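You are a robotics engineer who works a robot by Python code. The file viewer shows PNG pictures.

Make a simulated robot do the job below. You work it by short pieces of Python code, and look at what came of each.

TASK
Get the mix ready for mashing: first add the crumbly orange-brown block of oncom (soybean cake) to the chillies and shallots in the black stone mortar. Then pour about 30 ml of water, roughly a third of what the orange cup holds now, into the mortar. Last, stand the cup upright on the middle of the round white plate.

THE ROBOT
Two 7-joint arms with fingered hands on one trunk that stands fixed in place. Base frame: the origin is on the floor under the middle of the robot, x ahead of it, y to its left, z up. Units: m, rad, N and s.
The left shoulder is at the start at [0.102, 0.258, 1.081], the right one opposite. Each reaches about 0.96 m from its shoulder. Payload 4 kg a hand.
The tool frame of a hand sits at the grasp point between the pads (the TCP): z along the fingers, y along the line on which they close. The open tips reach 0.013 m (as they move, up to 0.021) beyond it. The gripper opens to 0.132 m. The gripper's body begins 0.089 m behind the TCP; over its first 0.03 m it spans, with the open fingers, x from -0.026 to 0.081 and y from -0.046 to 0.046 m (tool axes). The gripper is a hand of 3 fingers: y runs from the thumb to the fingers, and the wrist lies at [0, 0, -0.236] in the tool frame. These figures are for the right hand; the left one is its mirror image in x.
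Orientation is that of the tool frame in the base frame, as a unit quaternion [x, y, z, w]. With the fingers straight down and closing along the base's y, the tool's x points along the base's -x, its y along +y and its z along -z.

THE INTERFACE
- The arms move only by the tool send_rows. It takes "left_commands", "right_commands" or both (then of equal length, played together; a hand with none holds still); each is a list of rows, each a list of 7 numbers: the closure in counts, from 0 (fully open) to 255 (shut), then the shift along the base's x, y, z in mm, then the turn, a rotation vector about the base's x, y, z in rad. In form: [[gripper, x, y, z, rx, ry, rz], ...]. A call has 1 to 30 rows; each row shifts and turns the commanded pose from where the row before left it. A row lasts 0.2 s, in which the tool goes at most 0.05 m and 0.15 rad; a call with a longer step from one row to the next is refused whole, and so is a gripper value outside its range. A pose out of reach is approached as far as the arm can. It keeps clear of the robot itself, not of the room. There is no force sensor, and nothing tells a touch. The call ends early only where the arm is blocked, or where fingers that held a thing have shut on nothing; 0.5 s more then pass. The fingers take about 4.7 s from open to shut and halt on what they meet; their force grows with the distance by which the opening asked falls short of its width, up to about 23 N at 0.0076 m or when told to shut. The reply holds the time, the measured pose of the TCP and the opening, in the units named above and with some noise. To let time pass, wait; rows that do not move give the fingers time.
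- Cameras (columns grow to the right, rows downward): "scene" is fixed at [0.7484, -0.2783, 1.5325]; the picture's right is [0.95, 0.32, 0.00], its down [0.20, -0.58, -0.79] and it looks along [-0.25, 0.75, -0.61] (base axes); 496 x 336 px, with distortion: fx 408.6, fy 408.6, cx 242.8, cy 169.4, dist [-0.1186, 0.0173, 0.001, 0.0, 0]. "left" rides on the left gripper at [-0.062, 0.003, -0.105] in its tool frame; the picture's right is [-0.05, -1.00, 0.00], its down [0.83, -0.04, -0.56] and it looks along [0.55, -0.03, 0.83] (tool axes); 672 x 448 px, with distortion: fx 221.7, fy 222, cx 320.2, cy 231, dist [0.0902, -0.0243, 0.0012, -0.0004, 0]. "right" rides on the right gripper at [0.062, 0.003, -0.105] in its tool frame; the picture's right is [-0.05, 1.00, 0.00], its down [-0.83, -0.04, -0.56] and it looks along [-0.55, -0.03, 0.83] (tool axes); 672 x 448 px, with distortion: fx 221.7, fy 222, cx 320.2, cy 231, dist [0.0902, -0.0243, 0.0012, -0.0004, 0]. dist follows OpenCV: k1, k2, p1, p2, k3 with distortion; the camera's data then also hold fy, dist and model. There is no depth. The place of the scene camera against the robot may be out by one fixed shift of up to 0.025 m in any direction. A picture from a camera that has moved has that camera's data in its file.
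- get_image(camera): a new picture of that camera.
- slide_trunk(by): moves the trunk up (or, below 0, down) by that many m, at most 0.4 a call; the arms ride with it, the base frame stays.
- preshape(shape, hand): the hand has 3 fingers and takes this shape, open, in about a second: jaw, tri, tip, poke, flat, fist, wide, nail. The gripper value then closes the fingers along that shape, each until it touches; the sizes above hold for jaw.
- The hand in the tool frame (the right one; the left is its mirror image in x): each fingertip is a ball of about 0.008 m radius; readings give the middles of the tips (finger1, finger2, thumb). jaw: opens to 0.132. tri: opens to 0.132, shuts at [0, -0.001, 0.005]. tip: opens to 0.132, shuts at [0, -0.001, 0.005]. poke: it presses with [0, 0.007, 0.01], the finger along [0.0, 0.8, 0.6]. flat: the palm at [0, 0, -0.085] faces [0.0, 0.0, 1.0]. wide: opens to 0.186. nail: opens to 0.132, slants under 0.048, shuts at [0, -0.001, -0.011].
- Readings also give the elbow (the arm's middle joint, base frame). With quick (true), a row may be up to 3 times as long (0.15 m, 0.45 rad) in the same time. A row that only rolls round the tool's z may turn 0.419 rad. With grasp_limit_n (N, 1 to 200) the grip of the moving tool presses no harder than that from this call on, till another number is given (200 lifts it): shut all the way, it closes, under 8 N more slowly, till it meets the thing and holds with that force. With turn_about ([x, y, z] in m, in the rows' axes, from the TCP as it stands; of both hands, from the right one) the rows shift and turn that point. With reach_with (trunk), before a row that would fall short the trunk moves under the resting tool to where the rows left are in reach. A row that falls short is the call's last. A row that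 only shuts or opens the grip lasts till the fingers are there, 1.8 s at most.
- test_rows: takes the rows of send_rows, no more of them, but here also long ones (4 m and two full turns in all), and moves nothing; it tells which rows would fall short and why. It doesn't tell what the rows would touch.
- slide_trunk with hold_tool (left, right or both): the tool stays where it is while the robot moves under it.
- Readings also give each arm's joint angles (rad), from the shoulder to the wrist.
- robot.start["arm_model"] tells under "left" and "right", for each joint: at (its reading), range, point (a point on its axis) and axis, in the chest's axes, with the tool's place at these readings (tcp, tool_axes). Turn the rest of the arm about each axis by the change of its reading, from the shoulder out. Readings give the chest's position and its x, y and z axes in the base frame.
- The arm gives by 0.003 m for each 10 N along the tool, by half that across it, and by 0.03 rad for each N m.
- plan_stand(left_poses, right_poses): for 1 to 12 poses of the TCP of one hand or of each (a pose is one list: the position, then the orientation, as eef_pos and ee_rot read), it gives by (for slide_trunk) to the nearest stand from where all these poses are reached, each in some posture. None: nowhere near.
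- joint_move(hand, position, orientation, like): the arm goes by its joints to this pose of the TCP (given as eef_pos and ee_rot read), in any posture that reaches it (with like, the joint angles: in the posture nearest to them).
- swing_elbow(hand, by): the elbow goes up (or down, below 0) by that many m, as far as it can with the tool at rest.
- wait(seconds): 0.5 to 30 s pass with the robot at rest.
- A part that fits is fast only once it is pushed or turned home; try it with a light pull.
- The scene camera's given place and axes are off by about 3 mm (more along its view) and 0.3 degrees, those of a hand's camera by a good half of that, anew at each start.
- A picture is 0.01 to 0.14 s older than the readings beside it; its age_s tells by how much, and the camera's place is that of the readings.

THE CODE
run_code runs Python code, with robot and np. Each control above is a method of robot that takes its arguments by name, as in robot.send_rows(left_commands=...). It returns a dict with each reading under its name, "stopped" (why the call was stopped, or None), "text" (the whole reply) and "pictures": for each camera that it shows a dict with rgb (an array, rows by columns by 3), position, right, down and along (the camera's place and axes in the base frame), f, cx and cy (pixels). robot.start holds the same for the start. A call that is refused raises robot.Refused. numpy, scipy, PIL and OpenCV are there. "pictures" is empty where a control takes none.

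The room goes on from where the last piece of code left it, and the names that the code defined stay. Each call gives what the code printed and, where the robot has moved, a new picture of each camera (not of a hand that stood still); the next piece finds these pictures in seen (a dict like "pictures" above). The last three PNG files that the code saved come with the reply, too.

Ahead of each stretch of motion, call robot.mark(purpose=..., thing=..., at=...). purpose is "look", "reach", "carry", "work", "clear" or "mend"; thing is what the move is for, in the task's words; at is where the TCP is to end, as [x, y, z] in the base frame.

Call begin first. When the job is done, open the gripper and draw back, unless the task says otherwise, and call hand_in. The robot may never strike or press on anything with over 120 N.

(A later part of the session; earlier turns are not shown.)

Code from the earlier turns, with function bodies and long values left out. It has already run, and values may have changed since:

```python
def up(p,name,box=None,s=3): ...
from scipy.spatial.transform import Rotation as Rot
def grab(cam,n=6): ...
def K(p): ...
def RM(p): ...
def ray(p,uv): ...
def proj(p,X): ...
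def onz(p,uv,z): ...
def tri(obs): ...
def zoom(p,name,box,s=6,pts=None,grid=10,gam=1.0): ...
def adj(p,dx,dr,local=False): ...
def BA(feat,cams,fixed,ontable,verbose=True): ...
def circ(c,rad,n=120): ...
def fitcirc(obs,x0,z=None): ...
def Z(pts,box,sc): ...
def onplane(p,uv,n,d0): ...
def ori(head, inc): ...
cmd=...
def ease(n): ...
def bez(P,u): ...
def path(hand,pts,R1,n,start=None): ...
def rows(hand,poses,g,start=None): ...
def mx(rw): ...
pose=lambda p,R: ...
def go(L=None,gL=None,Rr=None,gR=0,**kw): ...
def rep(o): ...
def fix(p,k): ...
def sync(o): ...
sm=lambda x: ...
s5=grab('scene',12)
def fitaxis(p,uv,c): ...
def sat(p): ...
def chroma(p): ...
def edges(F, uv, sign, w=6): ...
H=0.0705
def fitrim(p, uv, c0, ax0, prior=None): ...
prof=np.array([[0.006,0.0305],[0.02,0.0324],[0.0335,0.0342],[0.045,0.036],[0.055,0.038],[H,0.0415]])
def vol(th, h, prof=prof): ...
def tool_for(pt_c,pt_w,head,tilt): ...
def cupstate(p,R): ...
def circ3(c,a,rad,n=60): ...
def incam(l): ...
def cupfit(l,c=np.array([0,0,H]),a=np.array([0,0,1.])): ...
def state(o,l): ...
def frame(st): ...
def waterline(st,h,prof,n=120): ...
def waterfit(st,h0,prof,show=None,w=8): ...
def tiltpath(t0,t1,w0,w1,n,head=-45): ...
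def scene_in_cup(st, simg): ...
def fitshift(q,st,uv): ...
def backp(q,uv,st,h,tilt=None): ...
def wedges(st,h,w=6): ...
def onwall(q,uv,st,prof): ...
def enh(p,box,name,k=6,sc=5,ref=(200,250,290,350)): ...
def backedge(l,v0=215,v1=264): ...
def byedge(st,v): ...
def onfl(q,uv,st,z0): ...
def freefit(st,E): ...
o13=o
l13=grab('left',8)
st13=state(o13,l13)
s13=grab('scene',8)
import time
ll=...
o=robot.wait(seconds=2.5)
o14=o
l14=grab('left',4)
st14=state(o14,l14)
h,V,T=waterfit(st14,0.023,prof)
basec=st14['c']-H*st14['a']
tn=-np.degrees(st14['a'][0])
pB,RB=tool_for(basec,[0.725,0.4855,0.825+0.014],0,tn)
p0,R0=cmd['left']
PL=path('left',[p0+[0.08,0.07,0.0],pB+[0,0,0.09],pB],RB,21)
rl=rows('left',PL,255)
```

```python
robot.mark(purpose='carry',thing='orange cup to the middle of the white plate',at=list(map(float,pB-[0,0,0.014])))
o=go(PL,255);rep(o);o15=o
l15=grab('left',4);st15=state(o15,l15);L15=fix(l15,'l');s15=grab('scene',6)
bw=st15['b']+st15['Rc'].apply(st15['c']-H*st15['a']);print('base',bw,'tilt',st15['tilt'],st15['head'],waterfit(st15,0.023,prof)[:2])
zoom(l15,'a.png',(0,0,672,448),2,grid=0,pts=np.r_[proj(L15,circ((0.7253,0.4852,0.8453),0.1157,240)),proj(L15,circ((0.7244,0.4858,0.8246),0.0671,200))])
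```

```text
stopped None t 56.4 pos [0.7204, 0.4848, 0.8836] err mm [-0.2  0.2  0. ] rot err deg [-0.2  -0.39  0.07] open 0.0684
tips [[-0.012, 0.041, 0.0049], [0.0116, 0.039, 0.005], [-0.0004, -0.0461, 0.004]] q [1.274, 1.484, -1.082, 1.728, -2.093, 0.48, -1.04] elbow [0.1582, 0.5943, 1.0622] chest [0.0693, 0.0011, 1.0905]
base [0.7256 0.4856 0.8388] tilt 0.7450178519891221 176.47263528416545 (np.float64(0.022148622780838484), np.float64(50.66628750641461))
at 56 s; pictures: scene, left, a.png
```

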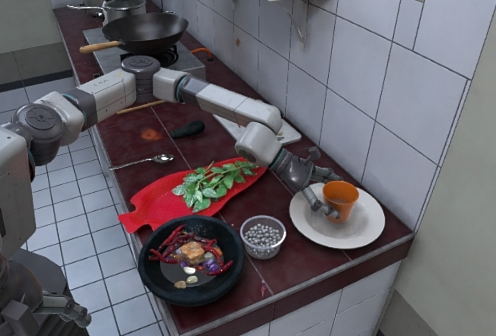

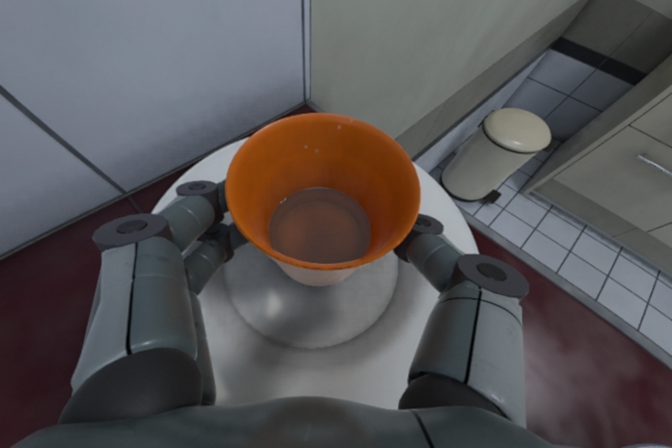

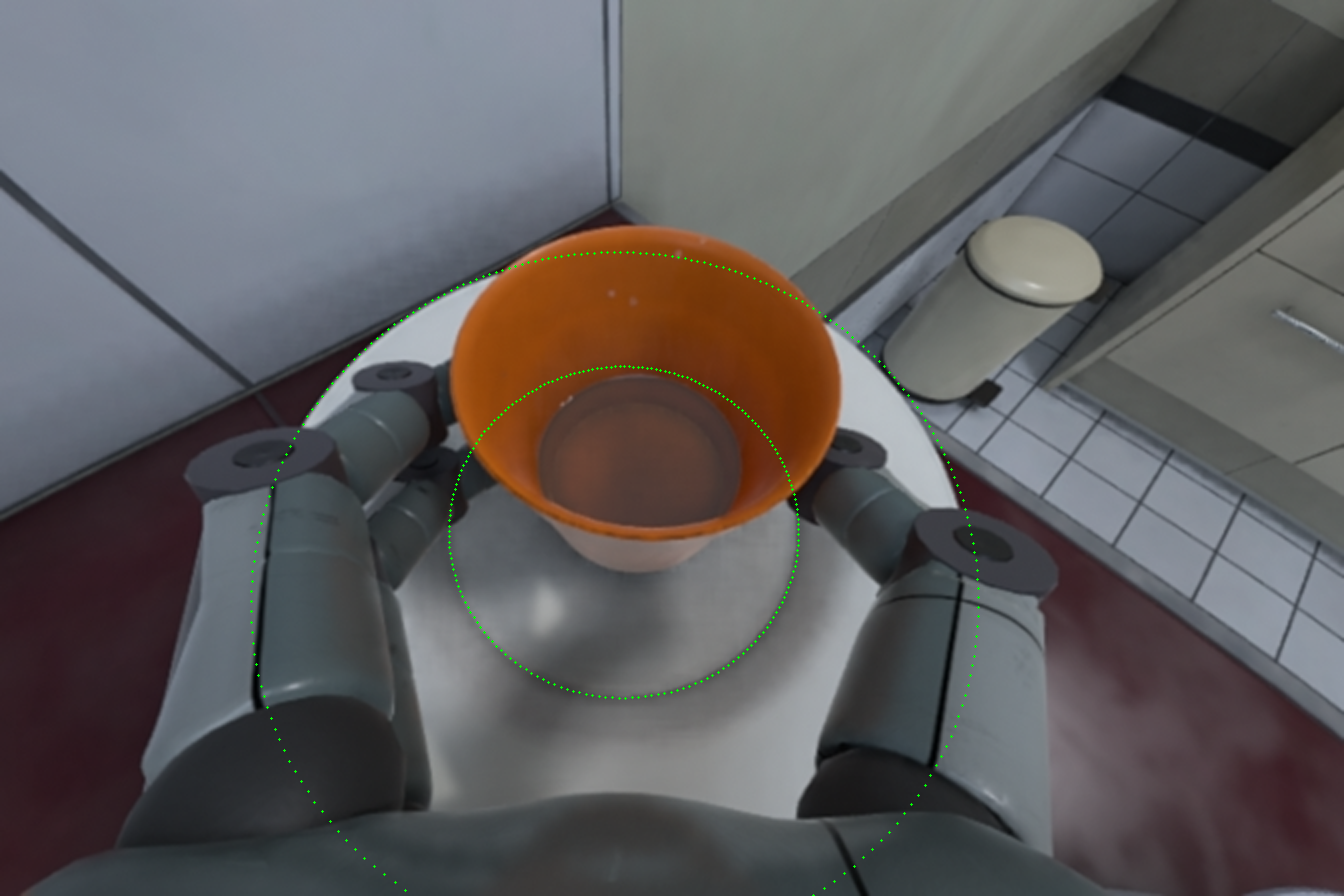

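```python
sync(o15);p0,R0=cmd['left']
o=go(path('left',[[p0[0],p0[1],0.8675]],Rot.from_euler('y',0.6,degrees=True)*R0,5),255);rep(o);o16=o
l16=grab('left',3);st16=state(o16,l16);print(st16['b']+st16['Rc'].apply(st16['c']-H*st16['a']),st16['tilt'],st15['c'],st16['c'],np.degrees(st15['a'][:2]),np.degrees(st16['a'][:2]))
s16=grab('scene',6);zoom(s16,'a.png',(270,135,400,260),7,grid=0)
```

```text
stopped None t 57.7 pos [0.7207, 0.4836, 0.8681] err mm [ 0.3 -1.2  0.6] rot err deg [-0.1  -0.34 -0.06] open 0.0681
tips [[-0.012, 0.041, 0.0049], [0.0116, 0.039, 0.005], [-0.0004, -0.0461, 0.004]] q [1.255, 1.477, -1.089, 1.721, -2.112, 0.461, -1.023] elbow [0.1595, 0.5949, 1.0574] chest [0.0688, 0.0007, 1.0907]
[0.7256 0.4842 0.8235] 0.2047212913477337 [ 0.0002 -0.0005  0.0705] [ 0.0003 -0.0006  0.0707] [0.3392 0.0241] [ 0.5303 -0.0303]
at 58 s; pictures: scene, left, a.png
```

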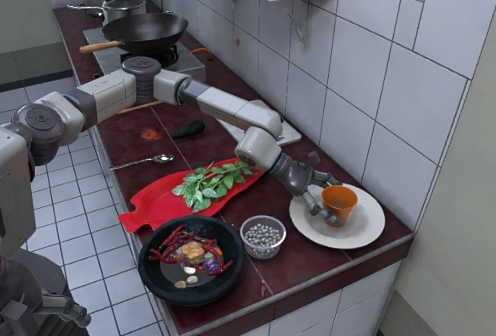

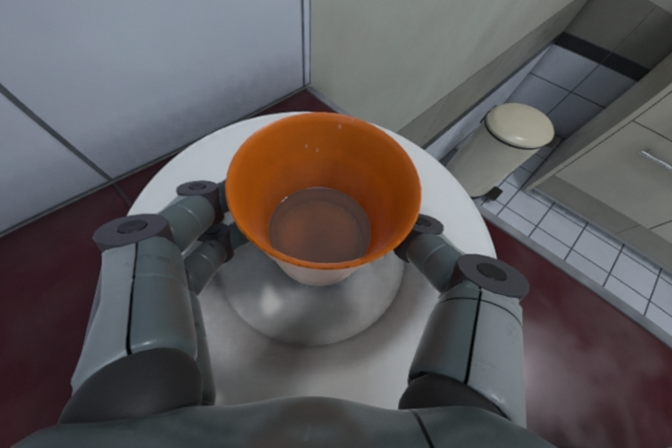

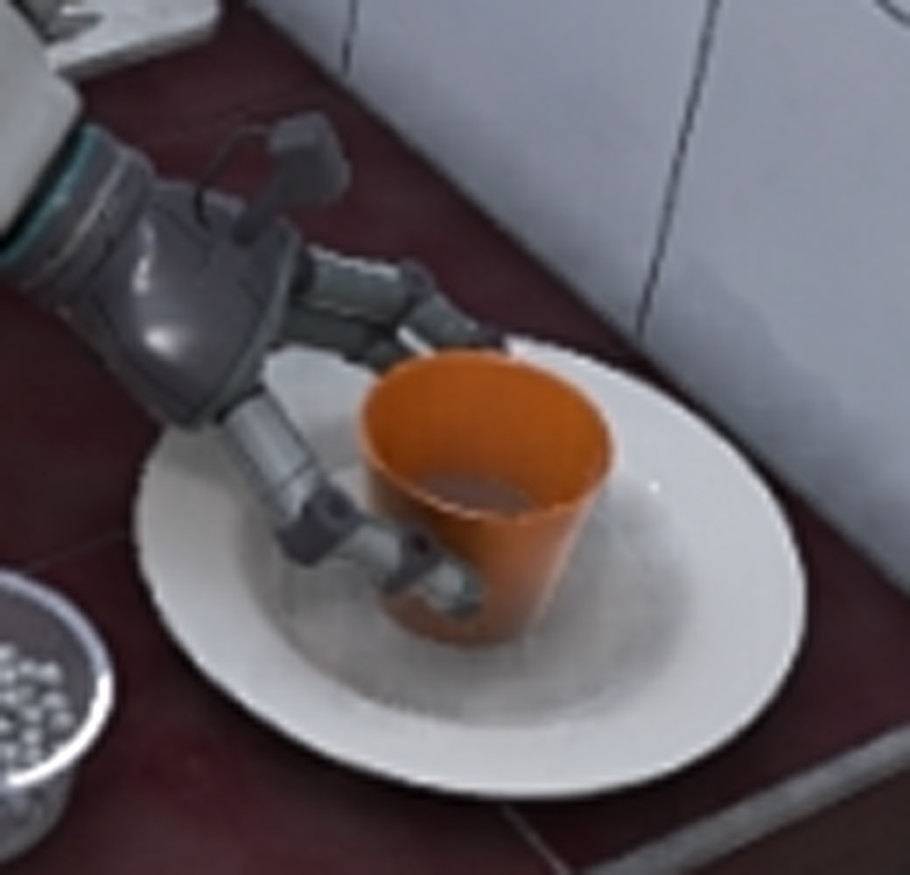

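```python
sync(o16);p0,R0=cmd['left'];back=-R0.apply([0,0,1]);pe=p0+0.13*back+[0,0,0.06]
robot.mark(purpose='clear',thing='orange cup',at=list(map(float,pe)))
o=robot.send_rows(left_commands=[[40,0,0,0,0,0,0]]);rep(o);o17=o
l17=grab('left',4);st17=state(o17,l17);print(st17['b']+st17['Rc'].apply(st17['c']-H*st17['a']),st17['tilt'],st17['c'],waterfit(st17,0.023,prof)[:2])
if o['left_opening']>0.1 and st17['tilt']<3:
    o=go(path('left',[p0+0.1*back,pe],R0,9),0);rep(o)
```

```text
stopped None t 59.3 pos [0.7214, 0.4836, 0.8679] err mm [ 0.7  0.  -0.2] rot err deg [-0.02  0.26  0.26] open 0.111
tips [[-0.0124, 0.0637, 0.0063], [0.0116, 0.062, 0.0052], [0.0012, -0.0645, 0.0044]] q [1.255, 1.475, -1.091, 1.717, -2.11, 0.461, -1.025] elbow [0.1613, 0.5963, 1.0596] chest [0.0691, 0.001, 1.0905]
[0.7262 0.4839 0.8249] 0.3072096990464514 [ 0.0002 -0.0012  0.0724] (np.float64(0.02199863430737369), np.float64(50.16195093883094))
stopped None t 61.6 pos [0.6094, 0.4835, 0.9905] err mm [ 2.  -0.4 -1.3] rot err deg [-0.02  0.26  0.26] open 0.1318
tips [[-0.0122, 0.0734, 0.0064], [0.0123, 0.0744, 0.0043], [0.0006, -0.0753, 0.0043]] q [1.41, 1.873, -1.073, 2.053, -1.78, 0.555, -1.155] elbow [0.04, 0.5914, 1.1299] chest [0.0672, 0.0006, 1.09]
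at 62 s; pictures: scene, left
```

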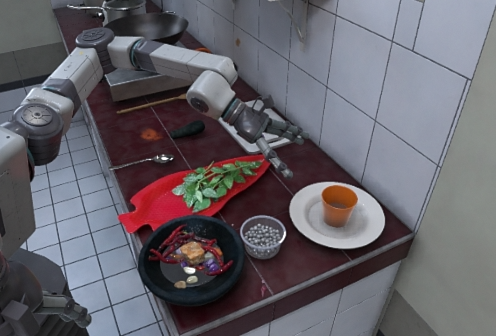

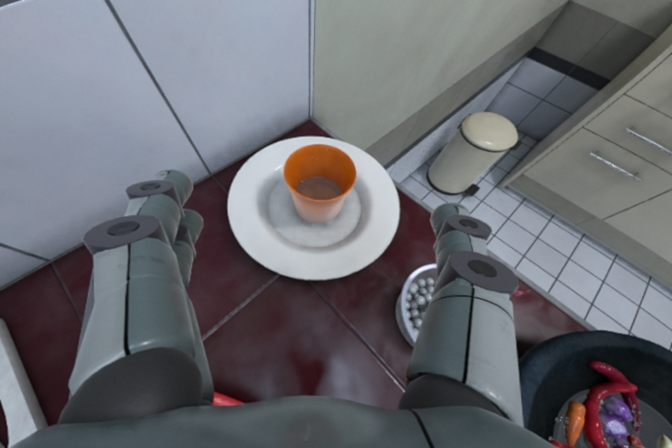

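```python
sf=grab('scene',10);zoom(sf,'a.png',(100,90,420,336),4,grid=0,gam=0.7);zoom(s5,'b.png',(100,90,420,336),4,grid=0,gam=0.7)
zoom(grab('right',4),'c.png',(440,0,672,300),4,grid=0,gam=0.7)
```

```text
at 62 s; pictures: a.png, b.png, c.png
```

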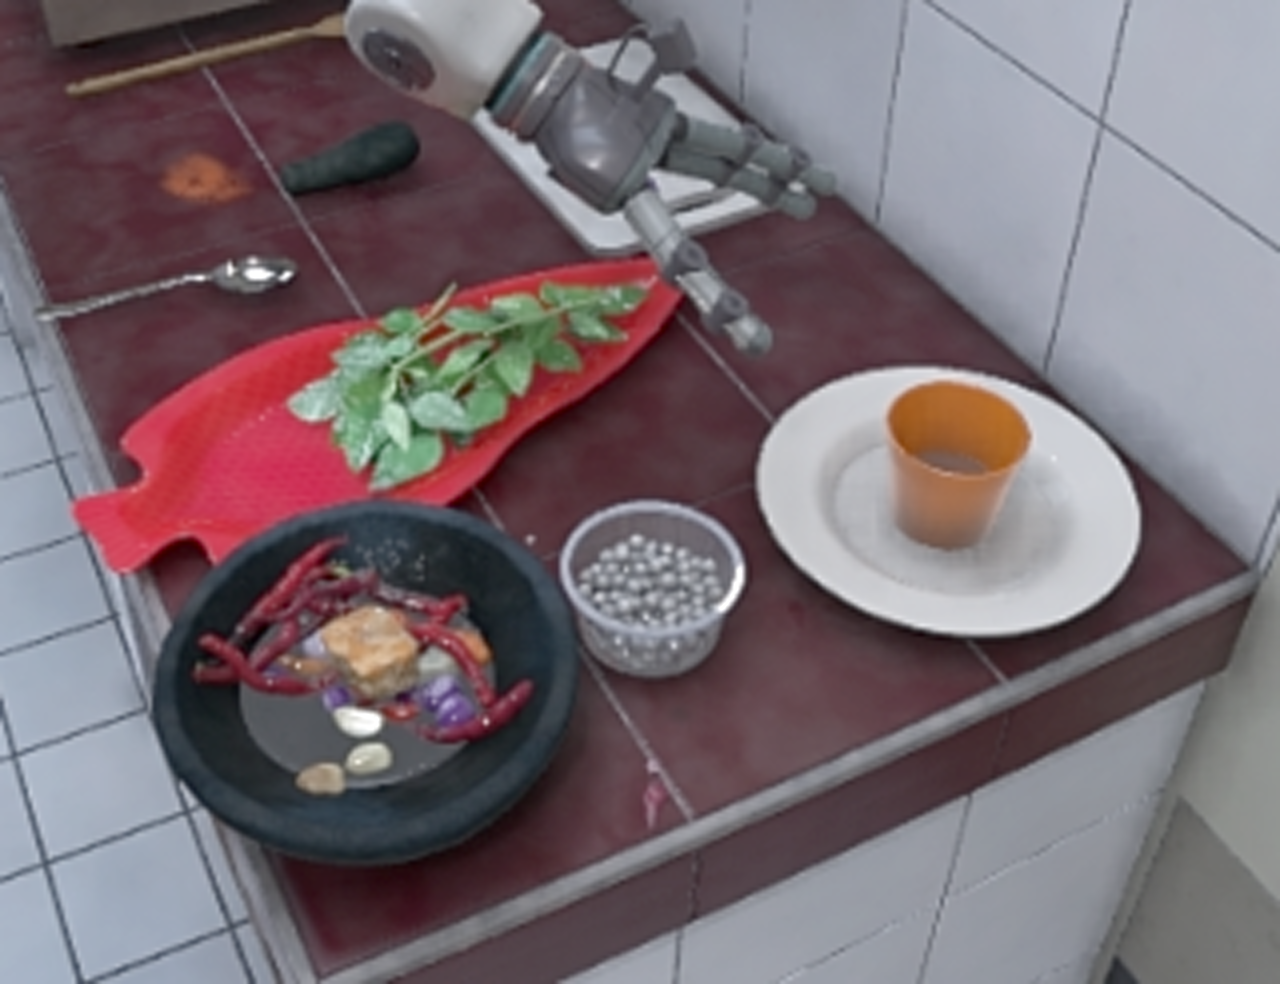

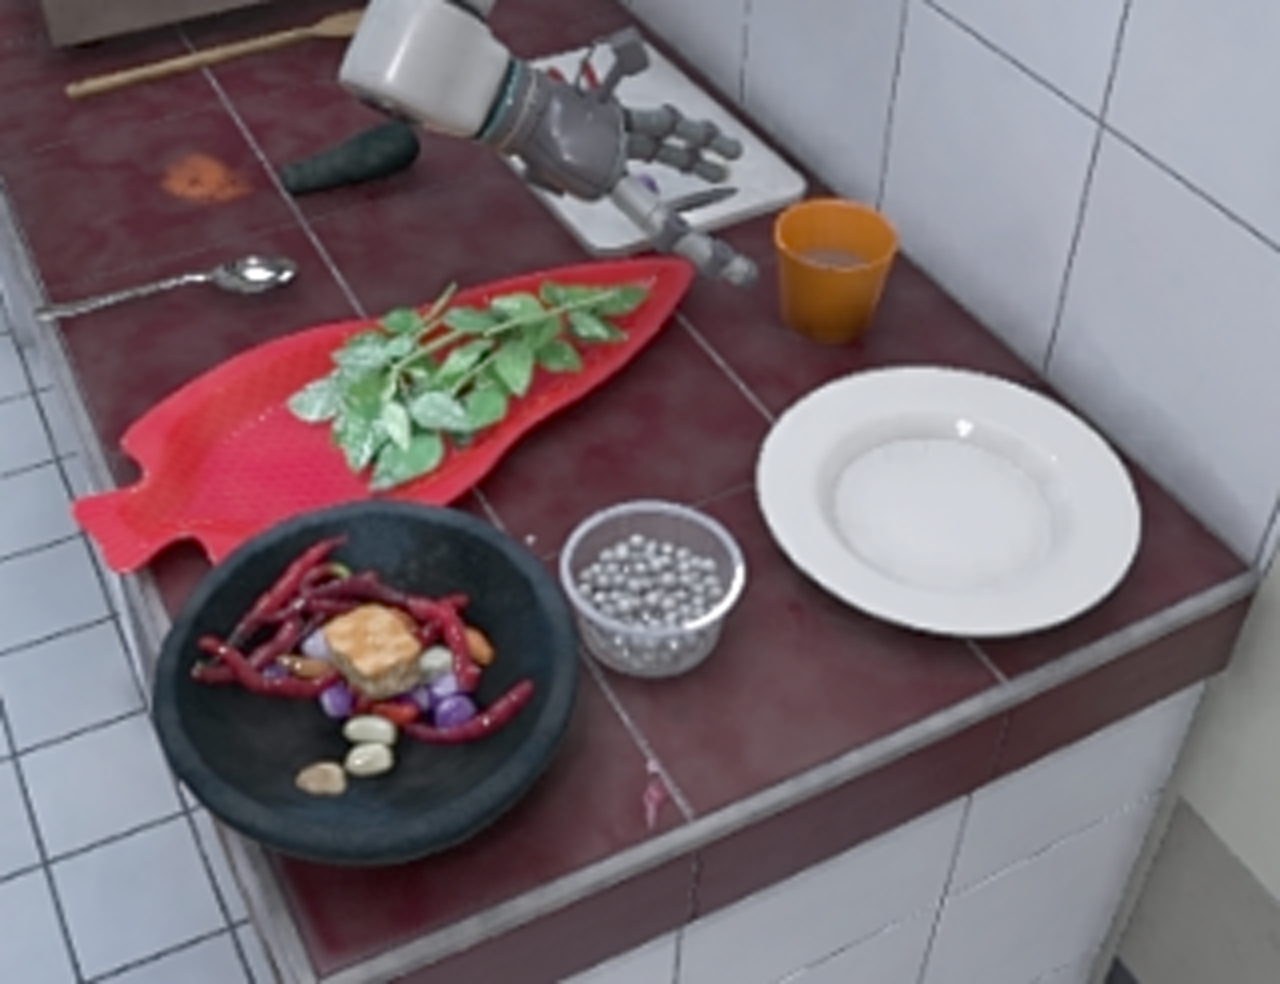

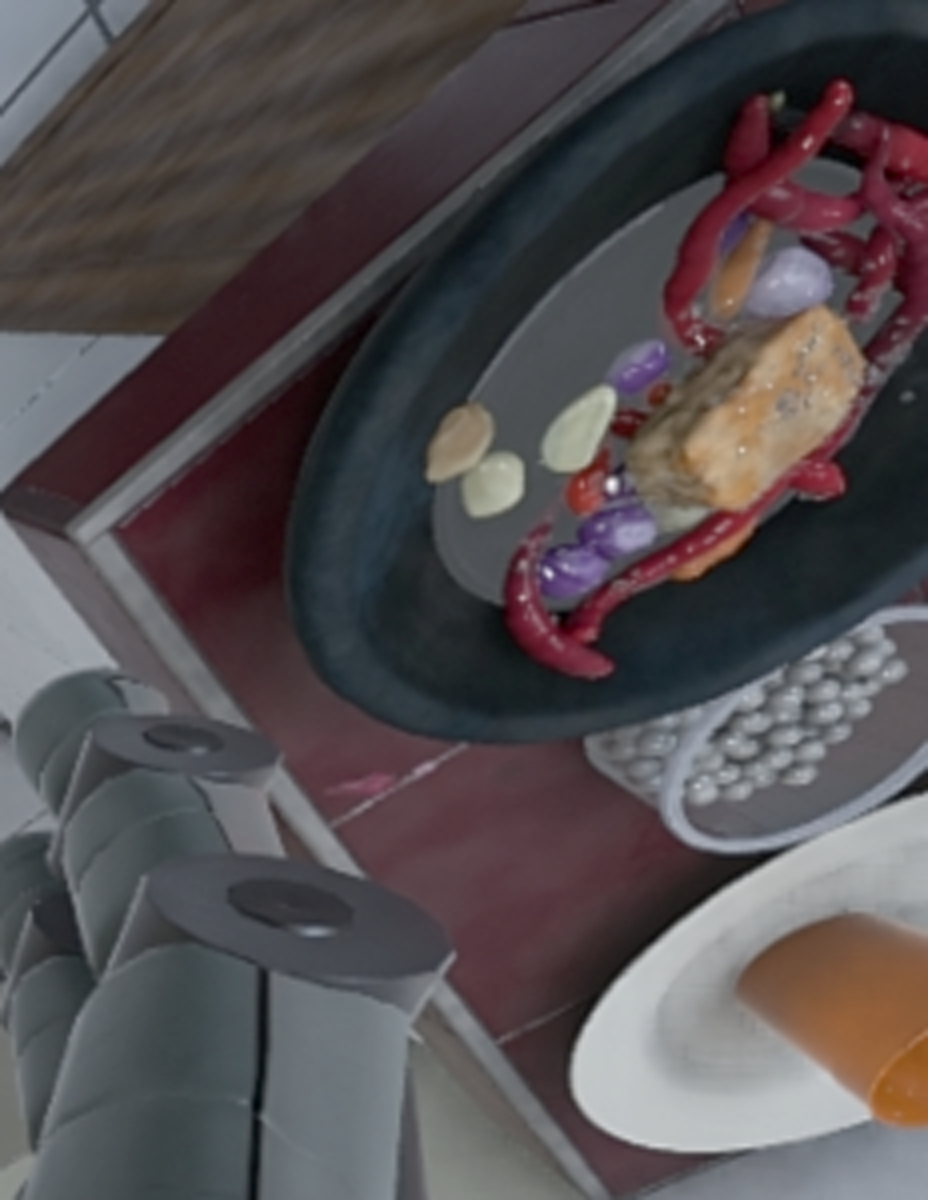

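Request:
hand_in()

```text
Handed in.
```

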